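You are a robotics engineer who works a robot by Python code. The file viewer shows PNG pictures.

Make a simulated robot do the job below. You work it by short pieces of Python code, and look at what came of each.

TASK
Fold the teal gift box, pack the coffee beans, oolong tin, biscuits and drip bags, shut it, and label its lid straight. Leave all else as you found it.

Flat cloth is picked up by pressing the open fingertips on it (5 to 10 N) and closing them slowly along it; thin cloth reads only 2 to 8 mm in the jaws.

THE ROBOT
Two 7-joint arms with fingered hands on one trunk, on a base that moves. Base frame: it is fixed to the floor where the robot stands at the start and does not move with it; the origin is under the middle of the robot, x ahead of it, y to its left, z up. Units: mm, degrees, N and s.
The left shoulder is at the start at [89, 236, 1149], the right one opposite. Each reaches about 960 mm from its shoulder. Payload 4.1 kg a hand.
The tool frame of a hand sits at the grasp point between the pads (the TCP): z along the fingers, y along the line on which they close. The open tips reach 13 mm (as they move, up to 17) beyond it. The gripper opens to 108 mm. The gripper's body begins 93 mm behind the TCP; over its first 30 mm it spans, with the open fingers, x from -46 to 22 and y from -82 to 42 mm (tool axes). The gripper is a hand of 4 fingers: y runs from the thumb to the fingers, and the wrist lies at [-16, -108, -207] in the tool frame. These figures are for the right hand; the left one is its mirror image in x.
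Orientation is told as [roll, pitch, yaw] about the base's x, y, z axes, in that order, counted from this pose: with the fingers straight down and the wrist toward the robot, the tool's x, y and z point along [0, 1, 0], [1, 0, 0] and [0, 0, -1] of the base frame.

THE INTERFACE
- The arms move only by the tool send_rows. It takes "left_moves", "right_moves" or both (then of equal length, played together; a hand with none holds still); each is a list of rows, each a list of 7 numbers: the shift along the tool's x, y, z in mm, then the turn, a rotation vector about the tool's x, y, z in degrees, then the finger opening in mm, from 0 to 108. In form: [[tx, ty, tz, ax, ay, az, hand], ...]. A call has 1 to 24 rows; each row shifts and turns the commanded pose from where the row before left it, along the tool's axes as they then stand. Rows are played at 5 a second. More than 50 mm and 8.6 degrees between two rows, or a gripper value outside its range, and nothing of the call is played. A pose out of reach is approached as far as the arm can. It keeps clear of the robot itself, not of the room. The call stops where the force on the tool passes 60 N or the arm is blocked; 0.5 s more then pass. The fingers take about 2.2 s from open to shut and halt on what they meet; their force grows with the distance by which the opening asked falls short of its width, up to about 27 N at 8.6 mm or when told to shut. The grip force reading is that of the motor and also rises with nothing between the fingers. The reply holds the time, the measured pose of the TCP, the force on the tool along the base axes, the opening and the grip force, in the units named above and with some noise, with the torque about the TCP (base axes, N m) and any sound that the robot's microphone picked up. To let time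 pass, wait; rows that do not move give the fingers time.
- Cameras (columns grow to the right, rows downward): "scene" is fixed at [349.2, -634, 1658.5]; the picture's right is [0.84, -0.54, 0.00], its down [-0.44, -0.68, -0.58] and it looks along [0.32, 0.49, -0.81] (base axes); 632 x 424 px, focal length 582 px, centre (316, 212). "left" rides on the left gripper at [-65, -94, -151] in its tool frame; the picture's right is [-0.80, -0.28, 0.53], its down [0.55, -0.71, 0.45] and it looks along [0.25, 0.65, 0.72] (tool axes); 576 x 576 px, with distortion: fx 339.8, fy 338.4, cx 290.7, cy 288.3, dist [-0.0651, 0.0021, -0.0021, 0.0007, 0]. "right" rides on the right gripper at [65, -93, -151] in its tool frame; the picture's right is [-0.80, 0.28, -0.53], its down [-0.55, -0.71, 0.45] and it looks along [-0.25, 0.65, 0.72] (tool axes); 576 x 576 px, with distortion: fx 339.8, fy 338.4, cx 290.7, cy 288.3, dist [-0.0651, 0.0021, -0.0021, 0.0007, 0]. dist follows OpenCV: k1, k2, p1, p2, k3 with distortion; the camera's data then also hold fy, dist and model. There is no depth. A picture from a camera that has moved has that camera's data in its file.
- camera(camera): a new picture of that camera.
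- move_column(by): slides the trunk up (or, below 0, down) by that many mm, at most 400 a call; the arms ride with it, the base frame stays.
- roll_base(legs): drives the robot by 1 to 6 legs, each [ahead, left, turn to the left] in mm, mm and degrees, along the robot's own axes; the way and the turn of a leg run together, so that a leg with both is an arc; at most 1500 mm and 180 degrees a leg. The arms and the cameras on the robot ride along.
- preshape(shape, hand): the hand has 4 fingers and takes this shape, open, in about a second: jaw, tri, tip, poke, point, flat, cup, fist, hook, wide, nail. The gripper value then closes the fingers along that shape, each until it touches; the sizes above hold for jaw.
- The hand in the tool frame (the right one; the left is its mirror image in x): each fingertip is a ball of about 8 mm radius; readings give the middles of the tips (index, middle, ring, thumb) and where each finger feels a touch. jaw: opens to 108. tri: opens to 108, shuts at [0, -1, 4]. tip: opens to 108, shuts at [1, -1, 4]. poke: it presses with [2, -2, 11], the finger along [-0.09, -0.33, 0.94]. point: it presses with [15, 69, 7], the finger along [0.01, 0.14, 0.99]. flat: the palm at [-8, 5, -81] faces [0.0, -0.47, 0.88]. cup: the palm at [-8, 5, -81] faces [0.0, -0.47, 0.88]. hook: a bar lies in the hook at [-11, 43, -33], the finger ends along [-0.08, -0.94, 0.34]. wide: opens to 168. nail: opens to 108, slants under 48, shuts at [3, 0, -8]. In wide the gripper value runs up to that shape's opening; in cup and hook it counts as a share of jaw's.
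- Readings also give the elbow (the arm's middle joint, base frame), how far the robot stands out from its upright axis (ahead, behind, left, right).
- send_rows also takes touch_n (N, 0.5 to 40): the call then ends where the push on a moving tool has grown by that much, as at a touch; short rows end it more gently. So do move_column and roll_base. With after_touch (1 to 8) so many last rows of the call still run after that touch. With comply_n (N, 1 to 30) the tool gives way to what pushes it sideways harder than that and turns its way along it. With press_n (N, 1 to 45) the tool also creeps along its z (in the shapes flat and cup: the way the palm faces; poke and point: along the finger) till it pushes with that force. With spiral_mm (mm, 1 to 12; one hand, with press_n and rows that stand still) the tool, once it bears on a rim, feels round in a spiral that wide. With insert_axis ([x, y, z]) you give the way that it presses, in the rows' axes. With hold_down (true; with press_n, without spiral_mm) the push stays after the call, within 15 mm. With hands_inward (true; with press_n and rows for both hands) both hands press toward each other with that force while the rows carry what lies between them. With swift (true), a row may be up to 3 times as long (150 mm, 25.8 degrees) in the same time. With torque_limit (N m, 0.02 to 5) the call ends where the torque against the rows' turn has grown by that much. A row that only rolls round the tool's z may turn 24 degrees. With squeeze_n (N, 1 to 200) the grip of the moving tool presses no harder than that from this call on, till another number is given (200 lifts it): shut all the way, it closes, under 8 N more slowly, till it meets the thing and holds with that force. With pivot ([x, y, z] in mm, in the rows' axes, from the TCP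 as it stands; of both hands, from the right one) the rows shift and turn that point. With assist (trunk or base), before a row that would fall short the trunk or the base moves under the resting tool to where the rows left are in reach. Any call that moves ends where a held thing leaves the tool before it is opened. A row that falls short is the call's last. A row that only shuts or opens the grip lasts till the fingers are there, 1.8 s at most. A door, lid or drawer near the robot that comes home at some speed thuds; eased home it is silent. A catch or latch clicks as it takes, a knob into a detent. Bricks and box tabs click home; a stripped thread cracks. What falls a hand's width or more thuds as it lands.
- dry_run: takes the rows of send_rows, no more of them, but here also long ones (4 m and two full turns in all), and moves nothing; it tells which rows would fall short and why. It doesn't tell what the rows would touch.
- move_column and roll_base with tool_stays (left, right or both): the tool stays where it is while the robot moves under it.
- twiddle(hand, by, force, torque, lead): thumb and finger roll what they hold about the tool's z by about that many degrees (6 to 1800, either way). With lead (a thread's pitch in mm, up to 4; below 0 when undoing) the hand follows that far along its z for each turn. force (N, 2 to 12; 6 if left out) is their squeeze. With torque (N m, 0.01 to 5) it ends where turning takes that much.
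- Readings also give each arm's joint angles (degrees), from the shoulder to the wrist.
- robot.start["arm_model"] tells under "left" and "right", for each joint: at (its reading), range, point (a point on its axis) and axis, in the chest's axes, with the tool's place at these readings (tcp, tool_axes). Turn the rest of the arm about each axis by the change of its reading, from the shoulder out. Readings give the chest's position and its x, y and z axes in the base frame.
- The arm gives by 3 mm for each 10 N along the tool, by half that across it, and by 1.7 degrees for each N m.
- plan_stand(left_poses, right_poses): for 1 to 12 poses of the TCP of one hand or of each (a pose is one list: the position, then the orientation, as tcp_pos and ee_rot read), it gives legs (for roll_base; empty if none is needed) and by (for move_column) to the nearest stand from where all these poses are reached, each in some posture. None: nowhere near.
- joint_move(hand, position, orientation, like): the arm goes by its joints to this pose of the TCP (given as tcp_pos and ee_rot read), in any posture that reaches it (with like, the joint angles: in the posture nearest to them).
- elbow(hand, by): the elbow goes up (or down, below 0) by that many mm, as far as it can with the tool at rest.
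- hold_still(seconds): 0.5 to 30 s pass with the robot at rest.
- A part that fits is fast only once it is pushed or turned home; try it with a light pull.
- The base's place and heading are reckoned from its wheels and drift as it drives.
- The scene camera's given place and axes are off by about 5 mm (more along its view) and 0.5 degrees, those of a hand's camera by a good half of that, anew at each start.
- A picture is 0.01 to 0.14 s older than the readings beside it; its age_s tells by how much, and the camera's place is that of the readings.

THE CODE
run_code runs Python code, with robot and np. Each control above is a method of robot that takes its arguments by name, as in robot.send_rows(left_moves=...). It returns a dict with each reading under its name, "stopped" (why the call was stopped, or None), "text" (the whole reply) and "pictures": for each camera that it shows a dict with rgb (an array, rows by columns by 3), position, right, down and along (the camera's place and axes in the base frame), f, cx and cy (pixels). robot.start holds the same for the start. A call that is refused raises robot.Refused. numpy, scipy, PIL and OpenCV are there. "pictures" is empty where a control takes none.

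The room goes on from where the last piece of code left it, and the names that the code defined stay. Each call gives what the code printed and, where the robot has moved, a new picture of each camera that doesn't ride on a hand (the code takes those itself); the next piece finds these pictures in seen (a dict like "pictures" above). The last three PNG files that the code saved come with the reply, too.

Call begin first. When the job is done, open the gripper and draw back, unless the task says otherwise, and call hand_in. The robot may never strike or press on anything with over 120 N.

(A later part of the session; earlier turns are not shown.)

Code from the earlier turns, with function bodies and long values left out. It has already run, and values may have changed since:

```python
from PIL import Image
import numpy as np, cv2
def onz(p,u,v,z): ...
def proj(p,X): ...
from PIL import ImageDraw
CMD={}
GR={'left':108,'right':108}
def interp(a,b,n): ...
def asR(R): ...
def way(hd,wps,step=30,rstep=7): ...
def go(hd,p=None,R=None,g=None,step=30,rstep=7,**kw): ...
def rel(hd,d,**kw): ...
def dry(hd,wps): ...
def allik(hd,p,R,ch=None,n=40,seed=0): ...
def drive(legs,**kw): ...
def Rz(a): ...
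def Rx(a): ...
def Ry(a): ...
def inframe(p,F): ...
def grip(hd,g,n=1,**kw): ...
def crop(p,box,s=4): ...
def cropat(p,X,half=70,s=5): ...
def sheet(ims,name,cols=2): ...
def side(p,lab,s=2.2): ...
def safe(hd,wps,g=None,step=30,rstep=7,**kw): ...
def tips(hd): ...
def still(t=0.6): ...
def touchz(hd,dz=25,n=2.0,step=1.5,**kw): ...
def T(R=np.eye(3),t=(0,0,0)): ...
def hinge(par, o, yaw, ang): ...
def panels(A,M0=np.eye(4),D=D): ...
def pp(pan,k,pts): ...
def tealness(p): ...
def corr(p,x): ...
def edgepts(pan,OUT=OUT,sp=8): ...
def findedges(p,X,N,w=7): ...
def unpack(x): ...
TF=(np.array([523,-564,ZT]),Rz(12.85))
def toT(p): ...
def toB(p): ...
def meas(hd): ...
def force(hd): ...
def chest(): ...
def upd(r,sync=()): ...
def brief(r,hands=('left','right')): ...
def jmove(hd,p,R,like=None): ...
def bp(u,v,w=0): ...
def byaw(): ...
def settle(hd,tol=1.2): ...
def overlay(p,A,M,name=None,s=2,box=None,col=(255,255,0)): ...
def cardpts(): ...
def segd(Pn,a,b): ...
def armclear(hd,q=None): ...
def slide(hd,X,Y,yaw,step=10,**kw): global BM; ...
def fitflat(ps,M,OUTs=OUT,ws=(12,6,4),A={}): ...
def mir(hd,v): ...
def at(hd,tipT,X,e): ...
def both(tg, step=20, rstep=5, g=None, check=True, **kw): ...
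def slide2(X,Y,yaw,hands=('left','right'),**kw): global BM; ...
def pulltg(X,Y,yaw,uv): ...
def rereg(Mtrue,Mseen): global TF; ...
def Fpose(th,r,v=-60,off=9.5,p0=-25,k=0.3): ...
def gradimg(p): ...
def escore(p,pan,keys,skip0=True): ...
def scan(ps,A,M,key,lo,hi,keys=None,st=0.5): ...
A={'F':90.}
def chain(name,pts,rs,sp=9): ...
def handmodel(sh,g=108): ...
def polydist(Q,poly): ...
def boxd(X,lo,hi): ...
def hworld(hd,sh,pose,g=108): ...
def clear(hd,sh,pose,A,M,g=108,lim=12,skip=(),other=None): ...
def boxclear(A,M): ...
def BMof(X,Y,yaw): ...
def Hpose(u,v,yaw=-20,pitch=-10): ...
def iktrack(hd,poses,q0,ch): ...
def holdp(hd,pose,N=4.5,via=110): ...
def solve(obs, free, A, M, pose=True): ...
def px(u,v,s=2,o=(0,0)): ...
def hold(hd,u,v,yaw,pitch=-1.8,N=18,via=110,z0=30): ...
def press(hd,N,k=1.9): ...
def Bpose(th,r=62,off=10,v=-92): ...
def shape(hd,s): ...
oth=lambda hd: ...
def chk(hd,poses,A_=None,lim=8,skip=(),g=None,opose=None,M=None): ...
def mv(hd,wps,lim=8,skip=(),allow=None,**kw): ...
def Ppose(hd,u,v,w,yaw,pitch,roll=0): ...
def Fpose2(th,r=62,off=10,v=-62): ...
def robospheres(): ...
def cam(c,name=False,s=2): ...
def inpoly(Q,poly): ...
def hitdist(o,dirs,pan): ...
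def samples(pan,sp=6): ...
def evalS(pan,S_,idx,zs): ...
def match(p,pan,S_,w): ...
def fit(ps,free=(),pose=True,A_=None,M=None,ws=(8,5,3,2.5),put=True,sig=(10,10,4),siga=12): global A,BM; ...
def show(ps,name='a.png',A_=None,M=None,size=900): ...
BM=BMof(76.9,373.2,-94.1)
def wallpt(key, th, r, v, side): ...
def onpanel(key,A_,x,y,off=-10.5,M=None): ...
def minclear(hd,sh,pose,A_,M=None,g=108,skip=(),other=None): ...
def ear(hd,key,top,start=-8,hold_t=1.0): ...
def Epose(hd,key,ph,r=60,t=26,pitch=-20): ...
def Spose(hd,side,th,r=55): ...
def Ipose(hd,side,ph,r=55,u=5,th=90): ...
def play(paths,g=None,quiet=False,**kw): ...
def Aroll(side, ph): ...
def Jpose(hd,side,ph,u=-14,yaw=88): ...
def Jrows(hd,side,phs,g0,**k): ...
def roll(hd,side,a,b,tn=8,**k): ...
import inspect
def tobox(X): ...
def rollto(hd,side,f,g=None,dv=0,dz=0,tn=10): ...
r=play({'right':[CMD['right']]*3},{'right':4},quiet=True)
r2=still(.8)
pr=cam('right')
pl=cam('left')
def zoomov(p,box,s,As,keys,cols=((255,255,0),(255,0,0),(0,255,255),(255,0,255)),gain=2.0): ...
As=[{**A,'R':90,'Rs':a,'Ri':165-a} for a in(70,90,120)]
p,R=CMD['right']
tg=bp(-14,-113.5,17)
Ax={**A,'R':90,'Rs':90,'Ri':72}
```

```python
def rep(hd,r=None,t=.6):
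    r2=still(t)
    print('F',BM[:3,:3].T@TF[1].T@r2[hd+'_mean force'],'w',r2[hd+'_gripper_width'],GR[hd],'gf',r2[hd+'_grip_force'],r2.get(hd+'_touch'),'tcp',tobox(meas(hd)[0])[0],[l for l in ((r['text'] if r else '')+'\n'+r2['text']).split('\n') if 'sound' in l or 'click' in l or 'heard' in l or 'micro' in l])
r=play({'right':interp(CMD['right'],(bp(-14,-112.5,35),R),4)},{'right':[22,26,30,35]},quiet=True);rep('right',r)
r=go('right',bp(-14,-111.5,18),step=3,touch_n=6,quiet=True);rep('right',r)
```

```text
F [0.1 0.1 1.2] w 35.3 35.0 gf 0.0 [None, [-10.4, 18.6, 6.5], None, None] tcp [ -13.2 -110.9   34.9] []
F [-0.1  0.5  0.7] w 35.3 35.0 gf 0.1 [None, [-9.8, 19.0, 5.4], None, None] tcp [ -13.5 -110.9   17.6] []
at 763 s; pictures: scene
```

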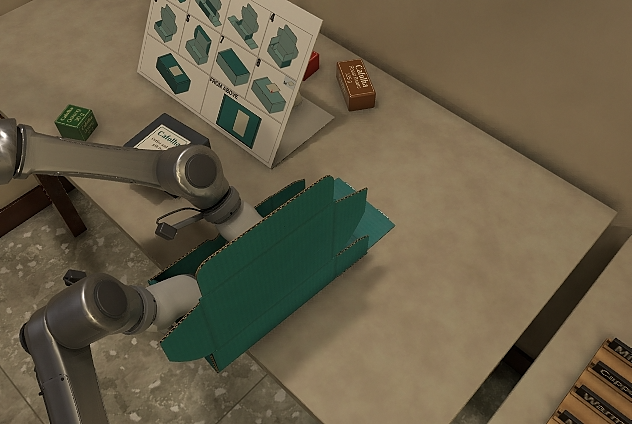

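```python
for g,v in((27,-114),(20,-115.5),(12,-117),(3,-118)):
    r=play({'right':interp(CMD['right'],(bp(-14,v,18.5),R),2)},{'right':g},quiet=True);rep('right',r)
```

```text
F [ 1.  -2.2  0. ] w 27.0 27.0 gf 5.2 [[7.2, 14.6, 5.7], [-10.3, 14.6, 6.4], [-28.4, 15.2, 2.7], [-0.3, -13.1, 1.8]] tcp [ -12.7 -112.2   16.7] []
F [ 1.  -4.5  0.1] w 24.7 20.0 gf 16.5 [[8.2, 12.1, 4.3], [-10.5, 11.4, 3.9], [-27.5, 12.6, 1.1], [0.0, -11.4, 2.2]] tcp [ -14.  -114.2   15.8] []
F [ 0.4 -6.6 -0.2] w 18.4 12.0 gf 20.0 [[8.1, 9.3, 3.8], [-9.7, 9.4, 3.2], [-27.7, 9.2, 0.2], [0.0, -7.6, 1.8]] tcp [ -13.6 -117.2   16.2] []
F [ 0.6 -7.9  0.2] w 11.6 3.0 gf 27.2 [[9.2, 4.9, 1.7], [-10.2, 6.3, 2.8], [-28.4, 6.0, -0.5], [1.2, -3.5, 0.9]] tcp [ -14.4 -117.9   16.6] []
at 770 s; pictures: scene
```

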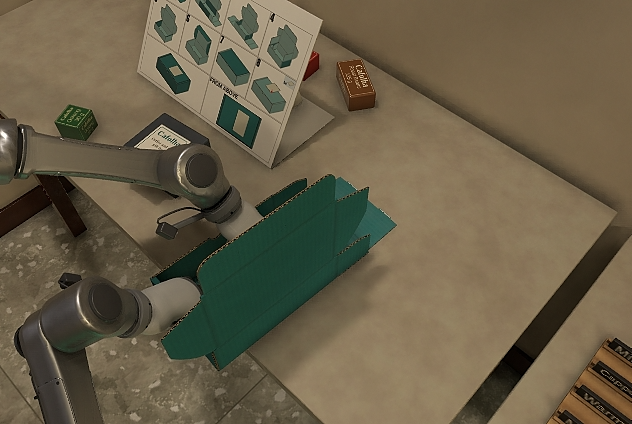

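```python
print(r['text']);print([k for k in r.keys()])
r=go('right',bp(-14,-120,18),step=1,quiet=True);rep('right',r)
r=grip('right',0,3);rep('right',r)
pr=cam('right');pl=cam('left');ps=cam('scene');A.update(R=90,Rs=90,Ri=90);fit([ps,pl,pr],['R']);show([pr,pl],'a.png')
```

```text
time: 769.0
left_tcp_pos: [541.5, -177.0, 795.2]
left_ee_rot: [0.9, -0.7, -61.4]
left_contact_force: [4.9, 0.9, 13.5]
left_ft_torque: [0.23, 0.03, -0.11]
left_gripper_width: 84.4
left_grip_force: 0.5
left_shape: jaw
left_fingertips: [[-7.7, 48.3, 5.8], [10.0, 49.5, 4.1], [26.4, 50.8, 0.8], [6.5, -50.8, 2.3]]
left_touch: [[-13.6, 53.4, 12.1], [8.0, 50.5, 13.6], -, [1.6, -56.8, 11.3]]
left_joint angles: [79.2, 29.4, -111.8, 45.2, -17.3, 39.0, 98.9]
left_elbow: [196.1, 9.7, 1130.6]
right_tcp_pos: [391.8, -182.2, 796.9]
right_ee_rot: [-0.2, 0.2, 6.5]
right_contact_force: [-7.7, -3.6, -0.4]
right_ft_torque: [-0.02, 0.03, 0.05]
right_gripper_width: 14.5
right_grip_force: 26.8
right_shape: jaw
right_fingertips: [[7.8, 11.1, 1.7], [-10.2, 12.5, 2.2], [-26.7, 12.9, -0.6], [0.9, -10.1, 1.7]]
right_touch: [[8.1, 6.2, 2.0], [-9.9, 5.6, 2.4], [-27.5, 5.9, -1.5], [1.6, -5.3, 0.5]]
right_joint angles: [38.0, -1.0, -49.8, 89.6, -4.6, -96.1, 64.7]
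right_elbow: [158.9, -500.5, 881.2]
right joints allow a turn about the tool's z of: [30.0, -170.0]
trunk travel left (down, up): [-684.0, 256.0]
robot x, y, heading: [-189.9, -386.3, 12.2]
stands out: [817.0, 289.0, 392.0, 309.0]
chest position: [-187.3, -388.5, 1177.6]
chest axes: [[0.9776, 0.2105, -0.003], [-0.2105, 0.9776, -0.0008], [0.0028, 0.0014, 1.0]]
['stopped', 'text', 'time', 'left_tcp_pos', 'left_ee_rot', 'left_contact_force', 'left_ft_torque', 'left_gripper_width', 'left_grip_force', 'left_shape', 'left_fingertips', 'left_touch', 'left_joint angles', 'left_elbow', 'right_tcp_pos', 'right_ee_rot', 'right_contact_force', 'right_ft_torque', 'right_gripper_width', 'right_grip_force', 'right_shape', 'right_fingertips', 'right_touch', 'right_joint angles', 'right_elbow', "right joints allow a turn about the tool's z of", 'trunk travel left (down, up)', 'robot x, y, heading', 'stands out', 'chest position', 'chest axes', 'pictures', 'bad']
F [ 0.5 -2.2 -0.1] w 11.3 3.0 gf 26.3 [[8.2, 5.5, 3.0], [-9.6, 6.0, 3.2], [-28.1, 6.6, -0.9], [1.2, -2.8, 1.1]] tcp [ -13.6 -118.3   15.3] []
right grip 0 -> 11.1 27.2 [[8.6, 11.4, 2.7], [-9.5, 12.6, 3.0], [-27.0, 12.0, -0.7], [0.8, -8.8, 0.7]]
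F [ 1.  -1.8  0.1] w 11.1 0.0 gf 27.2 [[9.0, 5.6, 3.4], [-9.4, 5.7, 3.0], [-27.9, 6.6, -0.6], [0.2, -2.9, 0.8]] tcp [ -13.4 -118.4   15.2] []
fit [ 75.9 376.3 -94.8] {'R': -64.5} [298, 18, 123] med 0.39
at 773 s; pictures: scene, a.png
```

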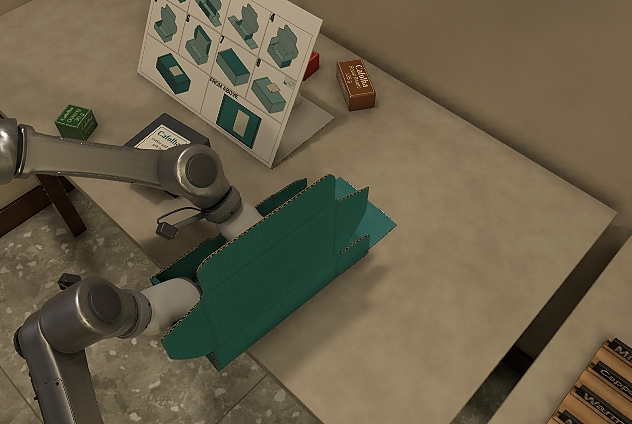

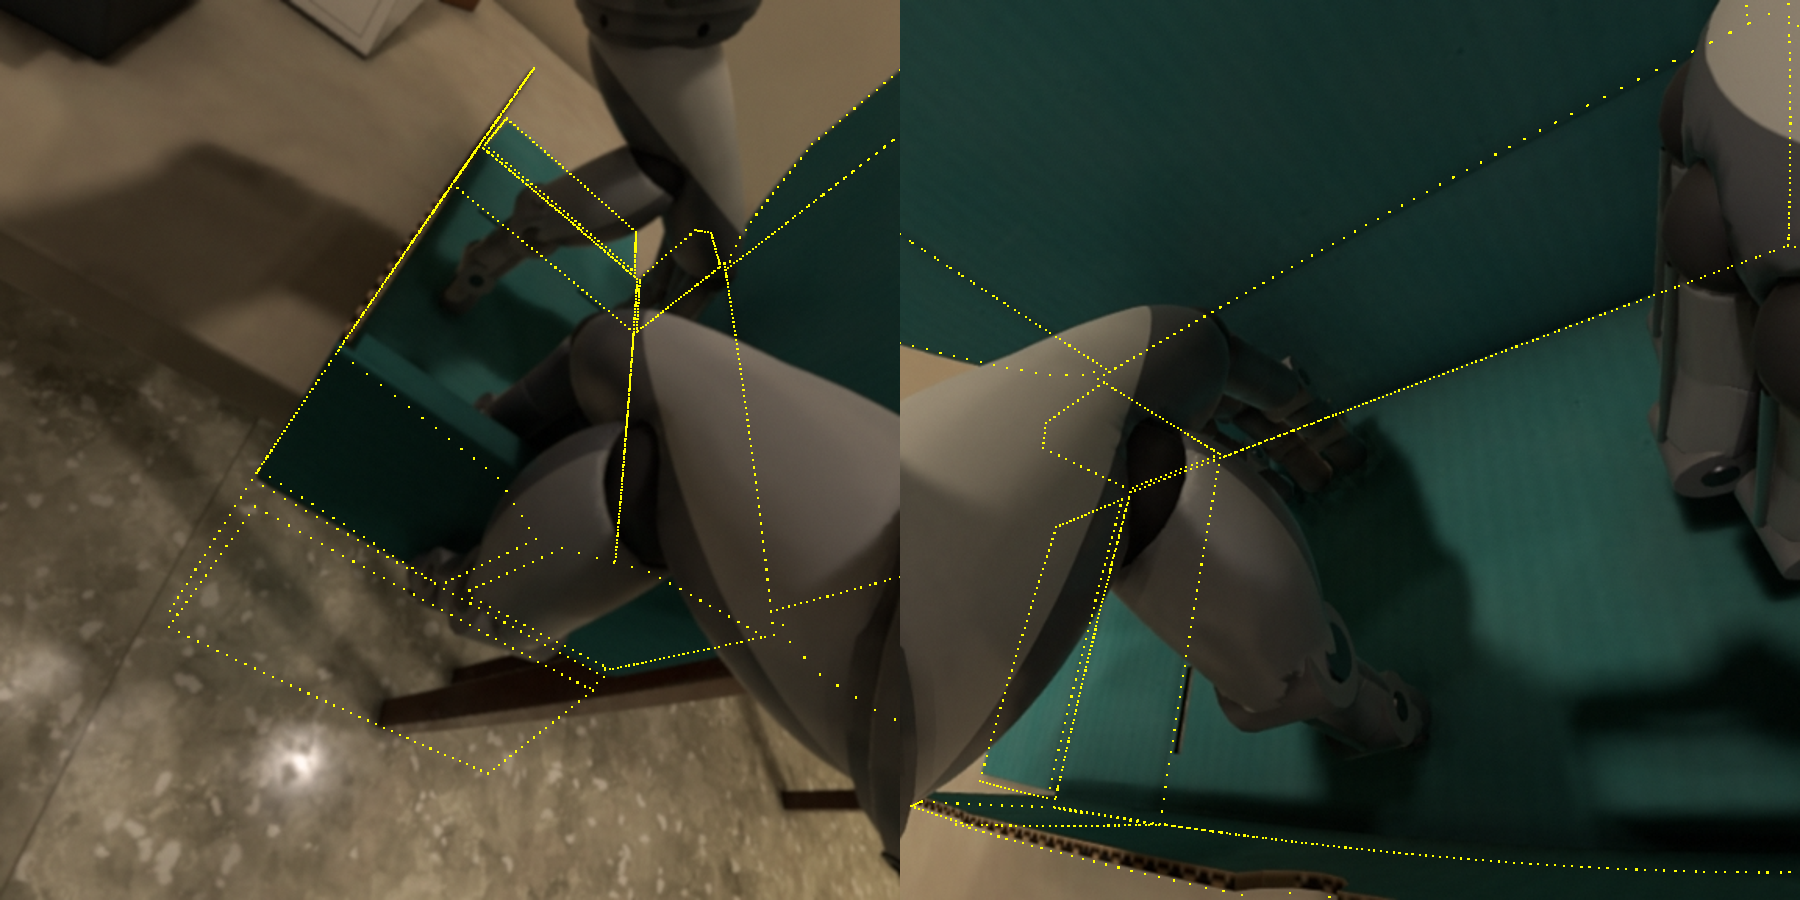

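```python
A.update(R=90,Rs=90,Ri=90)
for g in (14,22,34,50):
    r=play({'right':[CMD['right']]*2},{'right':g},quiet=True);rep('right',r)
pr=cam('right');pl=cam('left');show([pr,pl],'a.png')
```

```text
F [ 0.2  0.2 -0.5] w 14.6 14.0 gf 0.1 [None, [-9.9, 7.5, 4.0], None, [1.3, -3.9, 2.0]] tcp [ -11.7 -120.7   15.8] ['heard: click, click', 'heard: click, click']
F [-0.   0.2  0.2] w 21.2 22.0 gf 0.1 None tcp [ -11.6 -120.7   15.7] []
F [ 0.  -0.3 -0. ] w 31.3 34.0 gf 0.2 None tcp [ -11.6 -120.7   15.7] []
F [0.1 0.2 0.1] w 47.6 50.0 gf 0.1 None tcp [ -11.6 -120.7   15.7] []
at 779 s; pictures: scene, a.png
```

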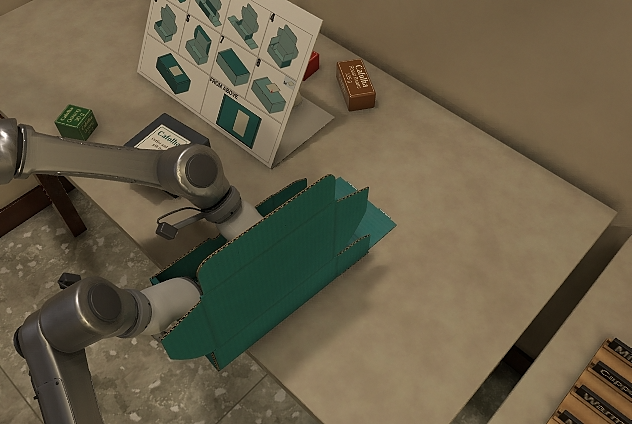

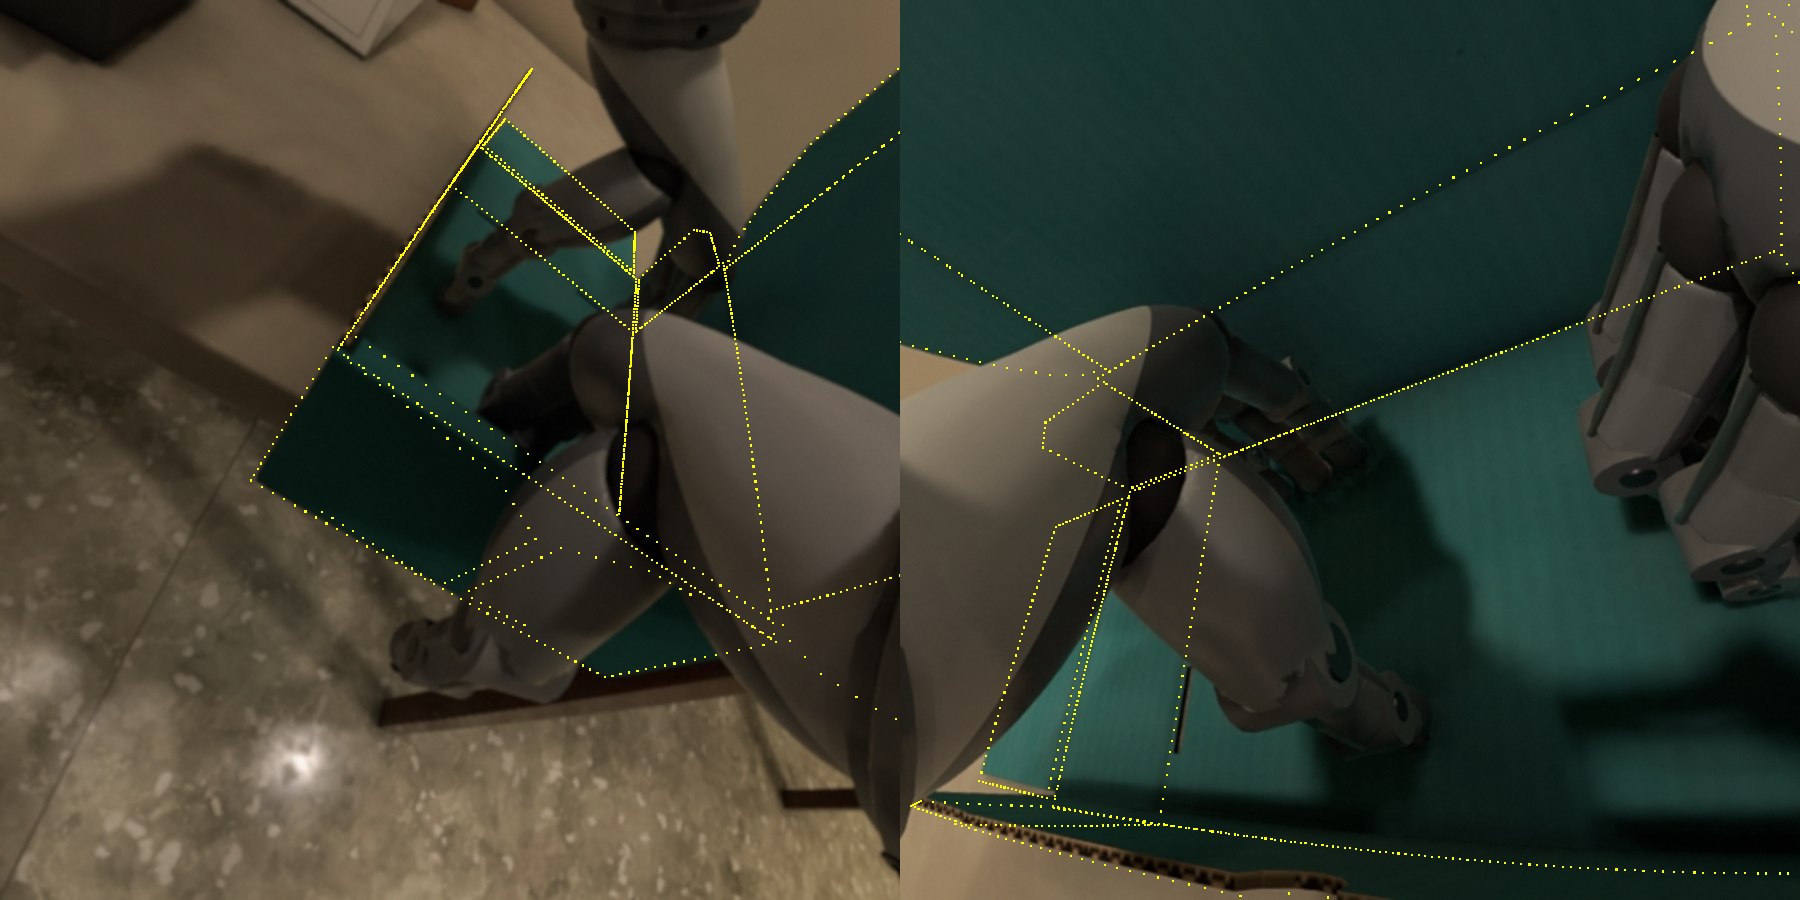

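```python
ps=cam('scene');fit([ps,pl,pr],[])
r=go('right',bp(-12,-122,19),step=2,quiet=True)
r=grip('right',20,1);r=grip('right',0,3,squeeze_n=20);rep('right',r)
r=rel('left',[0,0,8],step=2,quiet=True);brief(r,('left',))
r=mv('left',[(CMD['left'][0]+[0,0,150],None)],skip=('itip','mtip','rtip','ttip'),allow=3);brief(r)
pl=cam('left');pr=cam('right');ps=cam('scene');fit([ps,pl,pr],['F','B','lid','FL','BL']);show([pl,pr],'a.png')
```

```text
fit [ 76.4 375.9 -94.7] {} [288, 17, 120] med 0.45
right grip 20 -> 18.9 0.1 [[7.8, 12.5, 3.4], [-10.0, 14.6, 3.5], [-27.9, 15.8, 1.1], [0.6, -11.4, 0.8]]
right grip 0 -> 10.0 20.4 [[7.9, 9.1, 2.2], [-10.2, 8.2, 3.9], [-27.8, 10.1, 0.1], [1.0, -10.6, 2.1]]
F [ 0.8 -0.7  0.1] w 10.0 0.0 gf 19.8 [[8.2, 4.2, 1.7], [-10.1, 3.7, 4.8], [-27.9, 4.5, -0.3], [1.5, -5.8, 2.1]] tcp [ -11.2 -120.9   16.8] []
t=785.5 stop=
  left p=[100.5 372.4  15.1] r=[  0.4  -0.9 -74.2] F=[0.7 0.2 1.2] w=84.5 gf=0.3 q=[  79   30 -112   46  -18   39   99]
  > left_touch: [-, -, -, [1.6, -55.4, 11.3]]
  > right_touch: [[8.2, 4.0, 3.0], [-9.9, 3.6, 4.1], [-28.3, 4.0, 0.0], [0.7, -6.2, 2.3]]
t=787.0 stop=
  left p=[ 99.5 373.5 164.9] r=[  0.5  -1.  -74.1] F=[-0.5  0.1  0. ] w=84.9 gf=0.0 q=[  94   39 -113   58  -20   43  110]
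  right p=[-42.7 397.3  16.7] r=[-0.2  0.1 -6.6] F=[ 0.2  0.8 -0.2] w=10.9 gf=19.7 q=[ 38  -1 -50  90  -5 -96  65]
  > right_touch: [[7.0, 4.2, 2.1], [-9.7, 5.5, 4.6], [-28.0, 3.9, -0.5], [1.3, -5.4, 1.0]]
fit [ 74.6 369.7 -97.7] {'F': 91.6, 'B': 89.1, 'lid': 1.2, 'FL': 2.5, 'BL': 17.3} [293, 60, 126] med 0.47
at 787 s; pictures: scene, a.png
```

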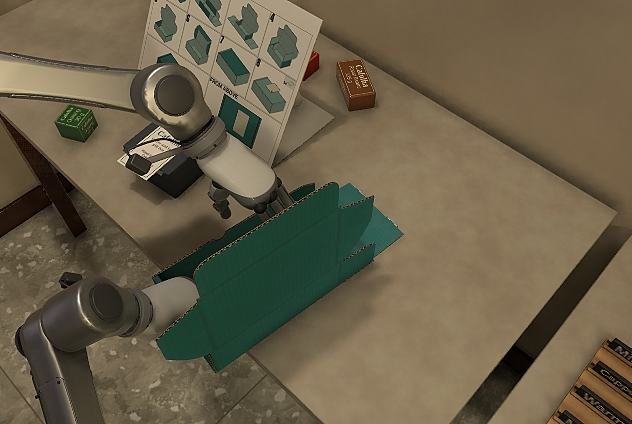

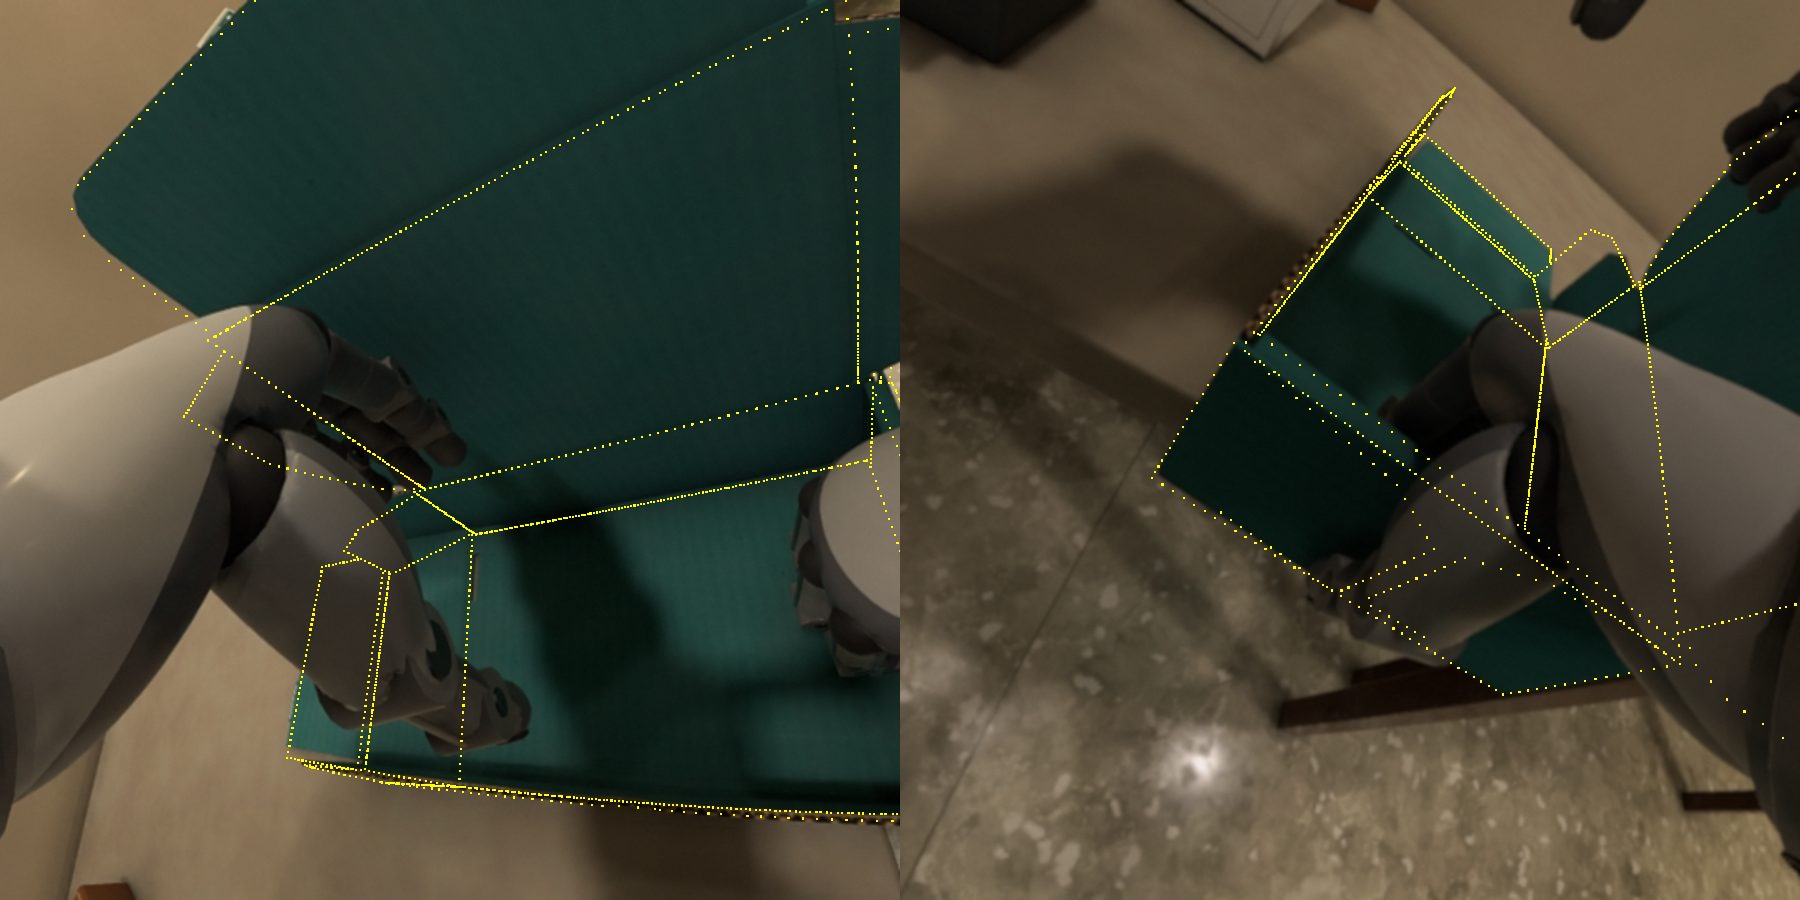

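```python
A.update(FL=0,BL=0,lid=0,F=90.5,B=90)
fit([ps,pl,pr],[])
r=mv('left',[((60,560,260),None),((-20,680,280),[0,-5,-50])]);brief(r,('left',))
def Hof(pose): return T(pose[1],pose[0])
def carry(hd,way_):
    G=np.linalg.inv(BM)@Hof(CMD[hd]);out=[]
    for x,y,yw in way_:
        M=BMof(x,y,yw)@G;out.append((M[:3,3],M[:3,:3]))
    return out
W=[(125,285,-92)]+[(125,275,a) for a in np.arange(-75,93,15)]+[(100,275,92),(78,275,92)]
for w in W: print(w,boxclear(A,BMof(*w)))
wp=carry('right',W);r=dry('right',wp)
```

```text
fit [ 74.6 368.7 -97.9] {} [285, 42, 131] med 0.52
t=790.8 stop=
  left p=[-21.8 681.8 279.7] r=[ -0.2  -5.3 -49.9] F=[-0.3 -0.5  0.2] w=84.9 gf=0.0 q=[ 103   88 -118   91  -30   40  120]
  > right_touch: [[8.2, 5.0, 1.8], [-10.3, 3.5, 3.2], [-26.8, 3.1, -0.9], [0.1, -5.1, 1.4]]
(125, 285, -92) {'tray': 304, 'disp': 242, 'cfoot': 177}
(125, 275, np.int64(-75)) {'tray': 291, 'disp': 215, 'cfoot': 118}
(125, 275, np.int64(-60)) {'tray': 261, 'disp': 161, 'cfoot': 58}
(125, 275, np.int64(-45)) {'tray': 240, 'disp': 93, 'cfoot': 14}
(125, 275, np.int64(-30)) {'tray': 230, 'disp': 55, 'cfoot': 25}
(125, 275, np.int64(-15)) {'tray': 232, 'disp': 45, 'cfoot': 14}
(125, 275, np.int64(0)) {'tray': 244, 'disp': 55, 'cfoot': 77}
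(125, 275, np.int64(15)) {'tray': 246, 'disp': 45, 'cfoot': 136}
(125, 275, np.int64(30)) {'tray': 234, 'disp': 60, 'cfoot': 183}
(125, 275, np.int64(45)) {'tray': 236, 'disp': 126, 'cfoot': 213}
(125, 275, np.int64(60)) {'tray': 249, 'disp': 184, 'cfoot': 223}
(125, 275, np.int64(75)) {'tray': 271, 'disp': 230, 'cfoot': 213}
(125, 275, np.int64(90)) {'tray': 301, 'disp': 254, 'cfoot': 184}
(100, 275, 92) {'tray': 302, 'disp': 249, 'cfoot': 186}
(78, 275, 92) {'tray': 303, 'disp': 249, 'cfoot': 194}
right hand would fall short: row 8, 9, 10, 11, 12, 13, 14, 15 (row 8: the arm is stretched; short by 32.0 mm and 15.0 degrees; no clear posture reaches the last pose from here; it does with the base 300.0 mm ahead and 0.0 to the left; with assist the robot looks for a place from which the rows are in reach)
right fingertips at the last pose, as now bent (base frame): [[652.0, -267.0, 795.0], [648.0, -251.0, 793.0], [643.0, -234.0, 797.0], [670.0, -256.0, 795.0]]
at 791 s; pictures: scene
```

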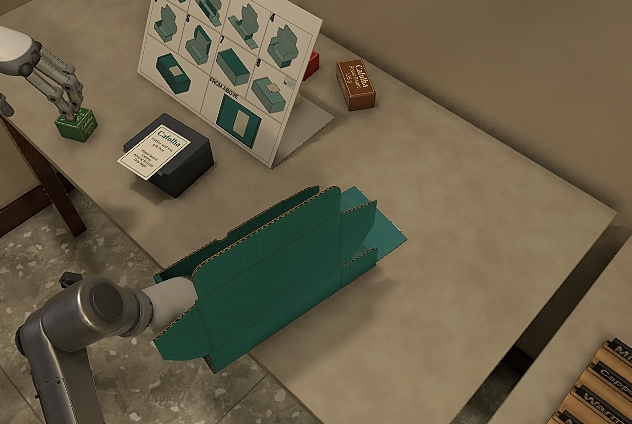

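```python
W=[(100,300,-95),(100,235,-90)]+[(100,235,a) for a in np.arange(-75,1,15)]
print([boxclear(A,BMof(*w)) for w in W])
wp=carry('right',W);r=dry('right',wp)
if 'every row' in r['text']:
    r=play({'right':way('right',wp,12,3)},quiet=False)
    BM=BMof(*W[-1]);still(.5)
    pl=cam('left');pr=cam('right');ps=cam('scene');fit([ps,pl,pr],[],ws=(14,10,6,3,2.5));show([ps,pr],'a.png')
```

```text
[{'tray': 307, 'disp': 226, 'cfoot': 172}, {'tray': 261, 'disp': 294, 'cfoot': 222}, {'tray': 258, 'disp': 249, 'cfoot': 158}, {'tray': 233, 'disp': 185, 'cfoot': 98}, {'tray': 207, 'disp': 125, 'cfoot': 62}, {'tray': 195, 'disp': 95, 'cfoot': 72}, {'tray': 198, 'disp': 85, 'cfoot': 62}, {'tray': 211, 'disp': 95, 'cfoot': 105}]
every row is in reach
right fingertips at the last pose, as now bent (base frame): [[574.0, -424.0, 795.0], [591.0, -421.0, 793.0], [607.0, -417.0, 797.0], [585.0, -443.0, 795.0]]
t=801.4 stop=
  right p=[ 88.  110.9  16.3] r=[ 0.5 -0.3 91.4] F=[-0.3  0.4  3. ] w=10.2 gf=20.1 q=[ 61  32 -42  50  95 -80 -74]
  > right_touch: [[7.5, 5.6, 2.0], [-7.8, 1.9, 3.4], -, [-0.9, -5.7, 1.0]]
fit [ 98.2 224.3  -0.2] {} [55, 107, 59] med 0.7
at 802 s; pictures: scene, a.png
```

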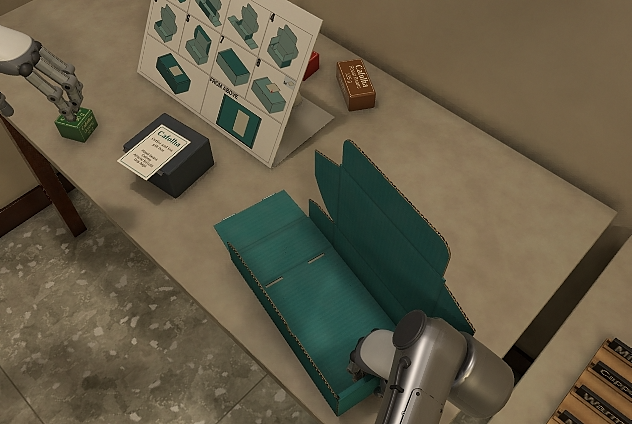

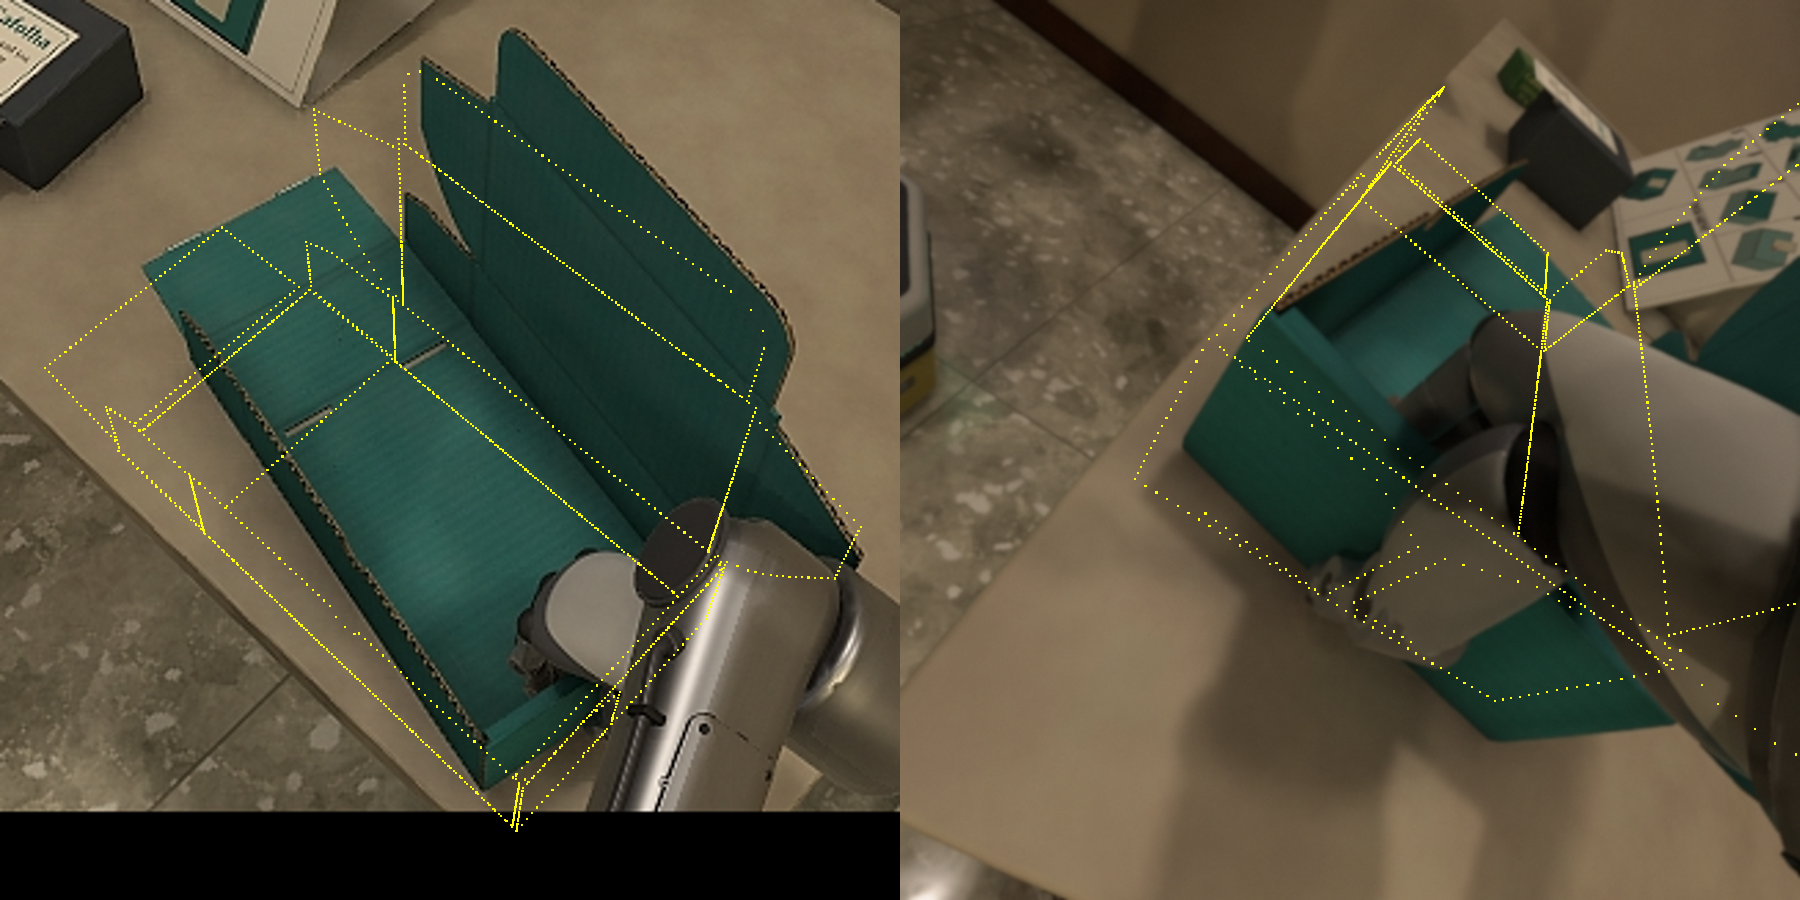

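```python
def pose2(P1,P2,b1,b2):
    d=np.subtract(P2,P1)[:2];e=np.subtract(b2,b1)[:2];yw=np.degrees(np.arctan2(d[1],d[0])-np.arctan2(e[1],e[0]));Rm=Rz(yw)[:2,:2]
    c=(np.array(P1[:2])+P2[:2])/2-Rm@((np.array(b1[:2])+b2[:2])/2);print(c,yw,np.linalg.norm(d),np.linalg.norm(e));return BMof(c[0],c[1],yw)
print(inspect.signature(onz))
BM=pose2(onz(ps,(286,190),2),onz(ps,(214,225),2),(75.5,280),(-75.5,280))
fit([ps,pl,pr],[]);fit([ps,pl,pr],['F','B','lid']);show([ps,pl],'a.png')
```

```text
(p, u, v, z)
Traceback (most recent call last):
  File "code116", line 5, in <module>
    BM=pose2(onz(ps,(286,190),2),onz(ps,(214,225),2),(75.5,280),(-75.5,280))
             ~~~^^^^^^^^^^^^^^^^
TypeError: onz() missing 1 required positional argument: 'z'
at 802 s; pictures: none, as the robot has not moved
```

```python
BM=pose2(onz(ps,286,190,2),onz(ps,214,225,2),(75.5,280),(-75.5,280))
fit([ps,pl,pr],[]);fit([ps,pl,pr],['F','B','lid']);show([ps,pl],'a.png')
```

```text
[121.1 228. ] -14.655457949368198 151.42757994369518 151.0
fit [128.1 228.6 -12.8] {} [328, 308, 74] med 0.49
fit [128.5 228.5 -12.8] {'F': 92.5, 'B': 92.4, 'lid': -3.3} [323, 302, 95] med 0.45
at 802 s; pictures: a.png
```

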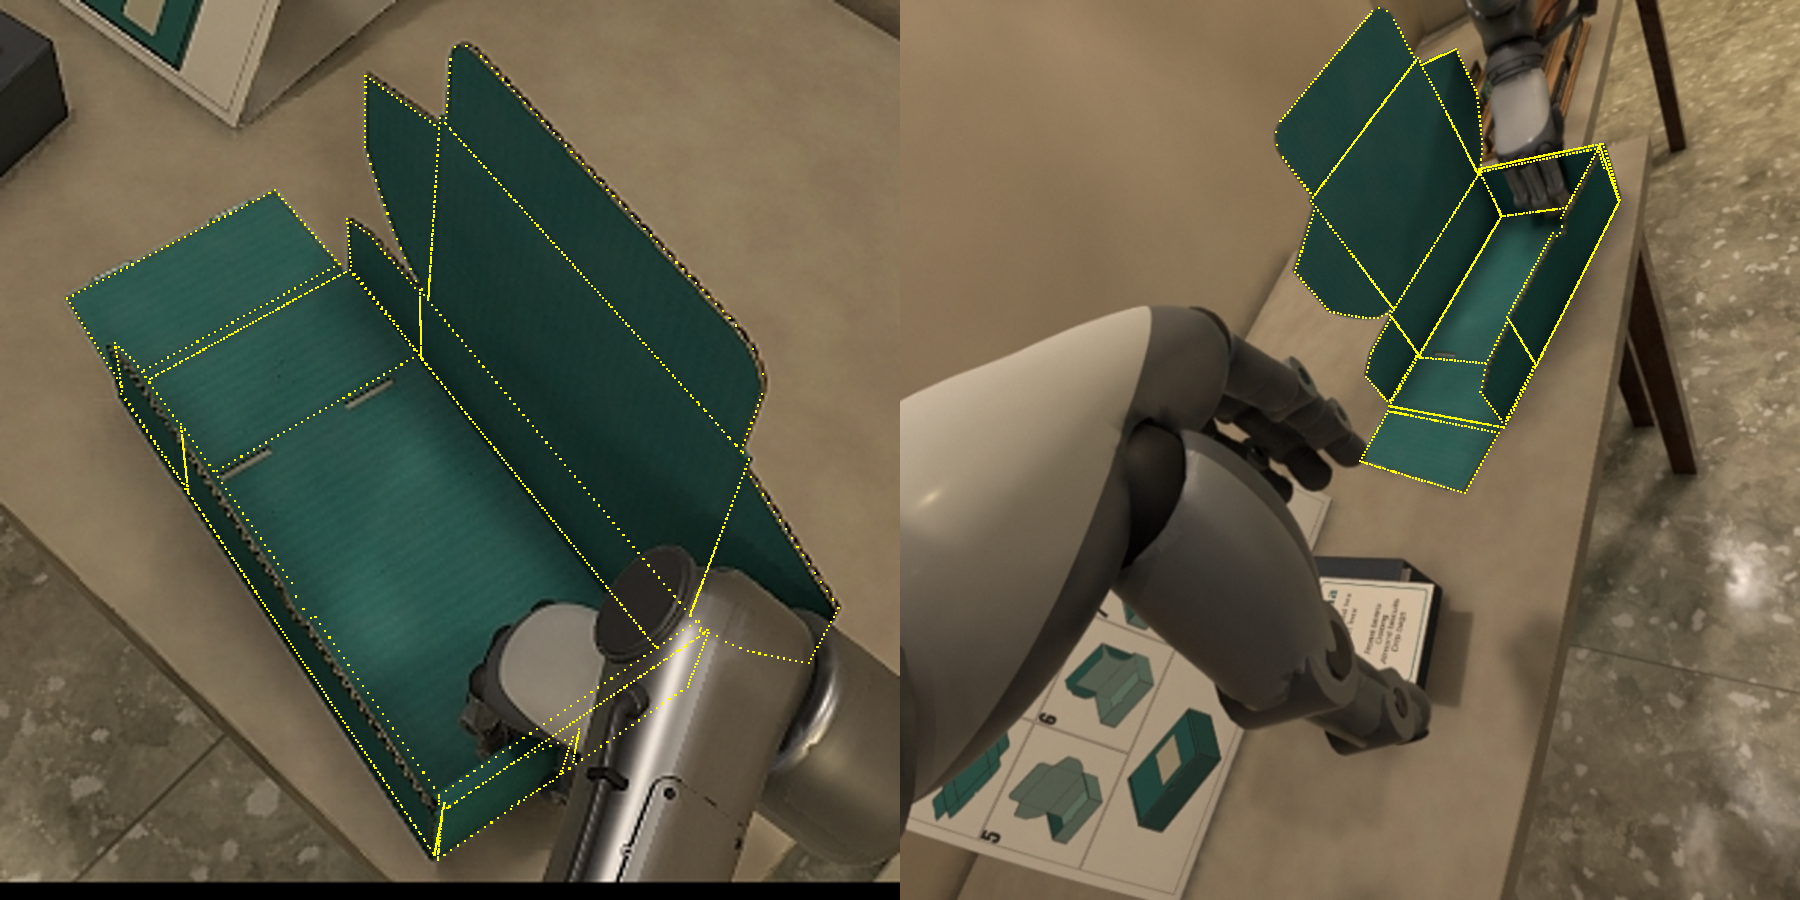

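```python
A.update(F=91,B=90.5,lid=-1)
r=grip('right',20,2);r=grip('right',44,2)
p,R=CMD['right']
r=mv('right',[(p+[0,0,120],None)],allow=0);brief(r,('right',))
tg=bp(-81,10,28);Rg=[0,0,byaw()]
print(chk('right',[(tg,asR(Rg))],g=45,lim=15))
r=mv('right',[(bp(-81,-60,150),[0,0,byaw()+40]),(tg+[0,0,110],Rg)]);brief(r,('right',))
pl=cam('left');pr=cam('right');ps=cam('scene');fit([ps,pl,pr],['F']);show([ps,pr],'a.png')
```

```text
right grip 20 -> 19.1 0.1 [[8.9, 18.0, 3.6], [-9.0, 18.2, 3.4], [-26.9, 18.7, 0.5], [-1.3, -17.8, 2.4]]
right grip 44 -> 41.1 0.0 [[8.6, 30.3, 3.6], [-10.1, 29.9, 4.0], [-27.1, 29.4, 0.0], [-1.6, -30.1, 2.7]]
t=806.8 stop=
  right p=[ 86.4 111.1 137.4] r=[ 0.1 -0.1 91.4] F=[-0.4  0.7 -0.7] w=41.1 gf=0.0 q=[ 65  39 -41  62  98 -86 -62]
{'base': (14.0, 'mtip', 0)}
t=811.2 stop=
  right p=[ 53.7 255.7 134.6] r=[  0.2   0.1 -12.9] F=[ 0.1 -0.4 -0.2] w=41.1 gf=0.1 q=[ 57  26 -52  98  26 -97  75]
fit [127.8 228.7 -13.2] {'F': 89.9} [308, 291, 125] med 0.48
at 811 s; pictures: scene, a.png
```

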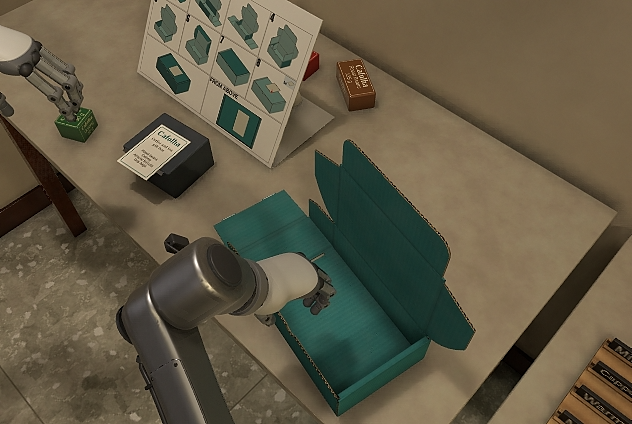

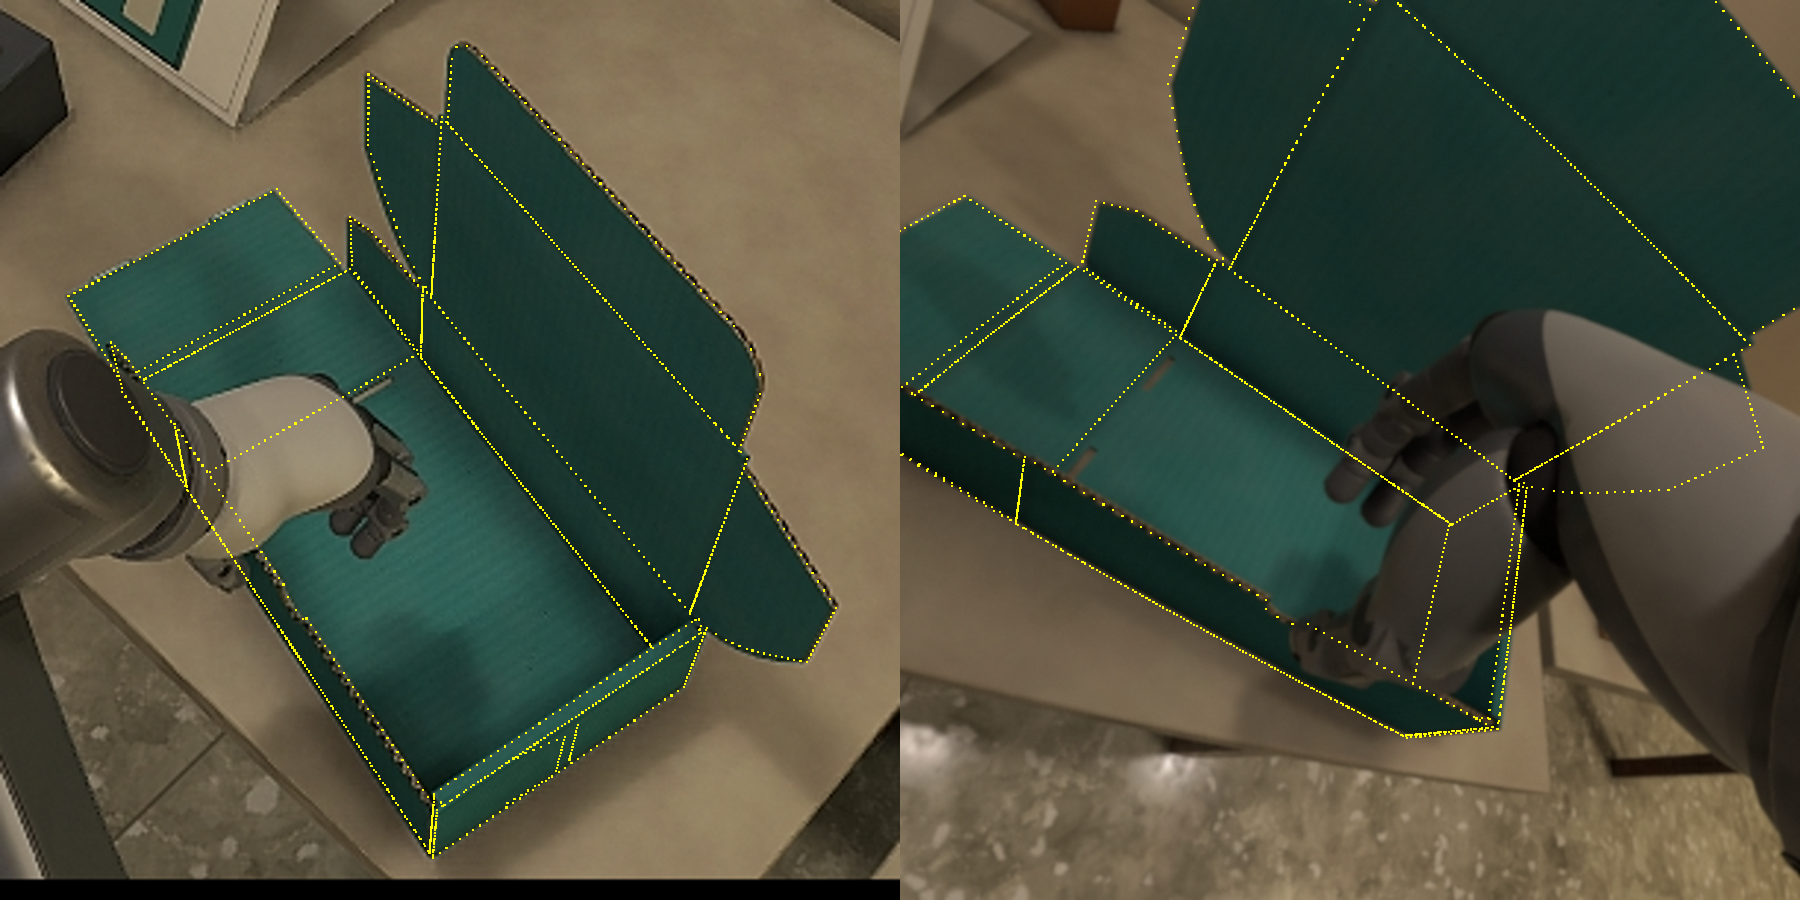

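```python
tg=bp(-81,10,26);Rg=[0,0,byaw()]
r=go('right',tg+[0,0,70],Rg,quiet=True);r=go('right',tg,step=5,touch_n=4,quiet=True)
r=grip('right',14,1);r=grip('right',0,3,squeeze_n=24);rep('right',r)
r=rel('right',[0,0,1.5],quiet=True)
W=[(110,225,-10)]+[(110,225,a) for a in np.arange(5,66,15)]
print([boxclear(A,BMof(*w)) for w in W])
W2=W+[(100,260,80),(78,275,92),(78,275,100)]
r=dry('right',carry('right',W2))
wp=carry('right',W)
if 'every row' in r['text']:
    r=play({'right':way('right',wp,12,3)},quiet=False)
    BM=BMof(*W[-1]);still(.5)
    pl=cam('left');pr=cam('right');ps=cam('scene');fit([ps,pl,pr],[],ws=(14,10,6,3,2.5));show([ps,pl],'a.png')
```

```text
right grip 14 -> 15.4 0.1 [[7.9, 10.3, 1.3], [-10.6, 14.6, 2.2], [-26.8, 15.4, 0.2], [1.7, -7.9, 0.9]]
right grip 0 -> 9.6 23.8 [[8.0, 8.3, 1.6], [-8.9, 6.0, 2.4], [-26.7, 7.1, -1.3], [1.7, -7.9, 0.9]]
F [-0.1  0.3 -0.3] w 5.0 0.0 gf 23.5 [[8.4, 2.1, 1.5], [-10.7, 1.2, 3.8], [-27.0, 0.7, -1.5], [0.5, -1.2, 1.5]] tcp [-78.2   9.3  22.9] []
[{'tray': 193, 'disp': 96, 'cfoot': 68}, {'tray': 207, 'disp': 100, 'cfoot': 120}, {'tray': 195, 'disp': 96, 'cfoot': 187}, {'tray': 184, 'disp': 129, 'cfoot': 236}, {'tray': 189, 'disp': 197, 'cfoot': 267}, {'tray': 206, 'disp': 253, 'cfoot': 274}]
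every row is in reach
right fingertips at the last pose, as now bent (base frame): [[552.0, -352.0, 804.0], [568.0, -346.0, 801.0], [585.0, -339.0, 806.0], [564.0, -362.0, 803.0]]
t=825.7 stop=
  right p=[ 68.5 154.3  23.2] r=[ 0.3  0.2 64.5] F=[ 0.  -1.1 -0.1] w=3.9 gf=23.7 q=[ 59  45 -62  81  89 -50 -27]
  > right_touch: [[8.7, 2.9, 1.9], [-8.7, -0.8, 2.7], [-26.3, -4.0, -1.0], [0.3, -1.7, 1.7]]
fit [ 97.6 233.3  59.8] {} [98, 134, 24] med 0.91
at 826 s; pictures: scene, a.png
```

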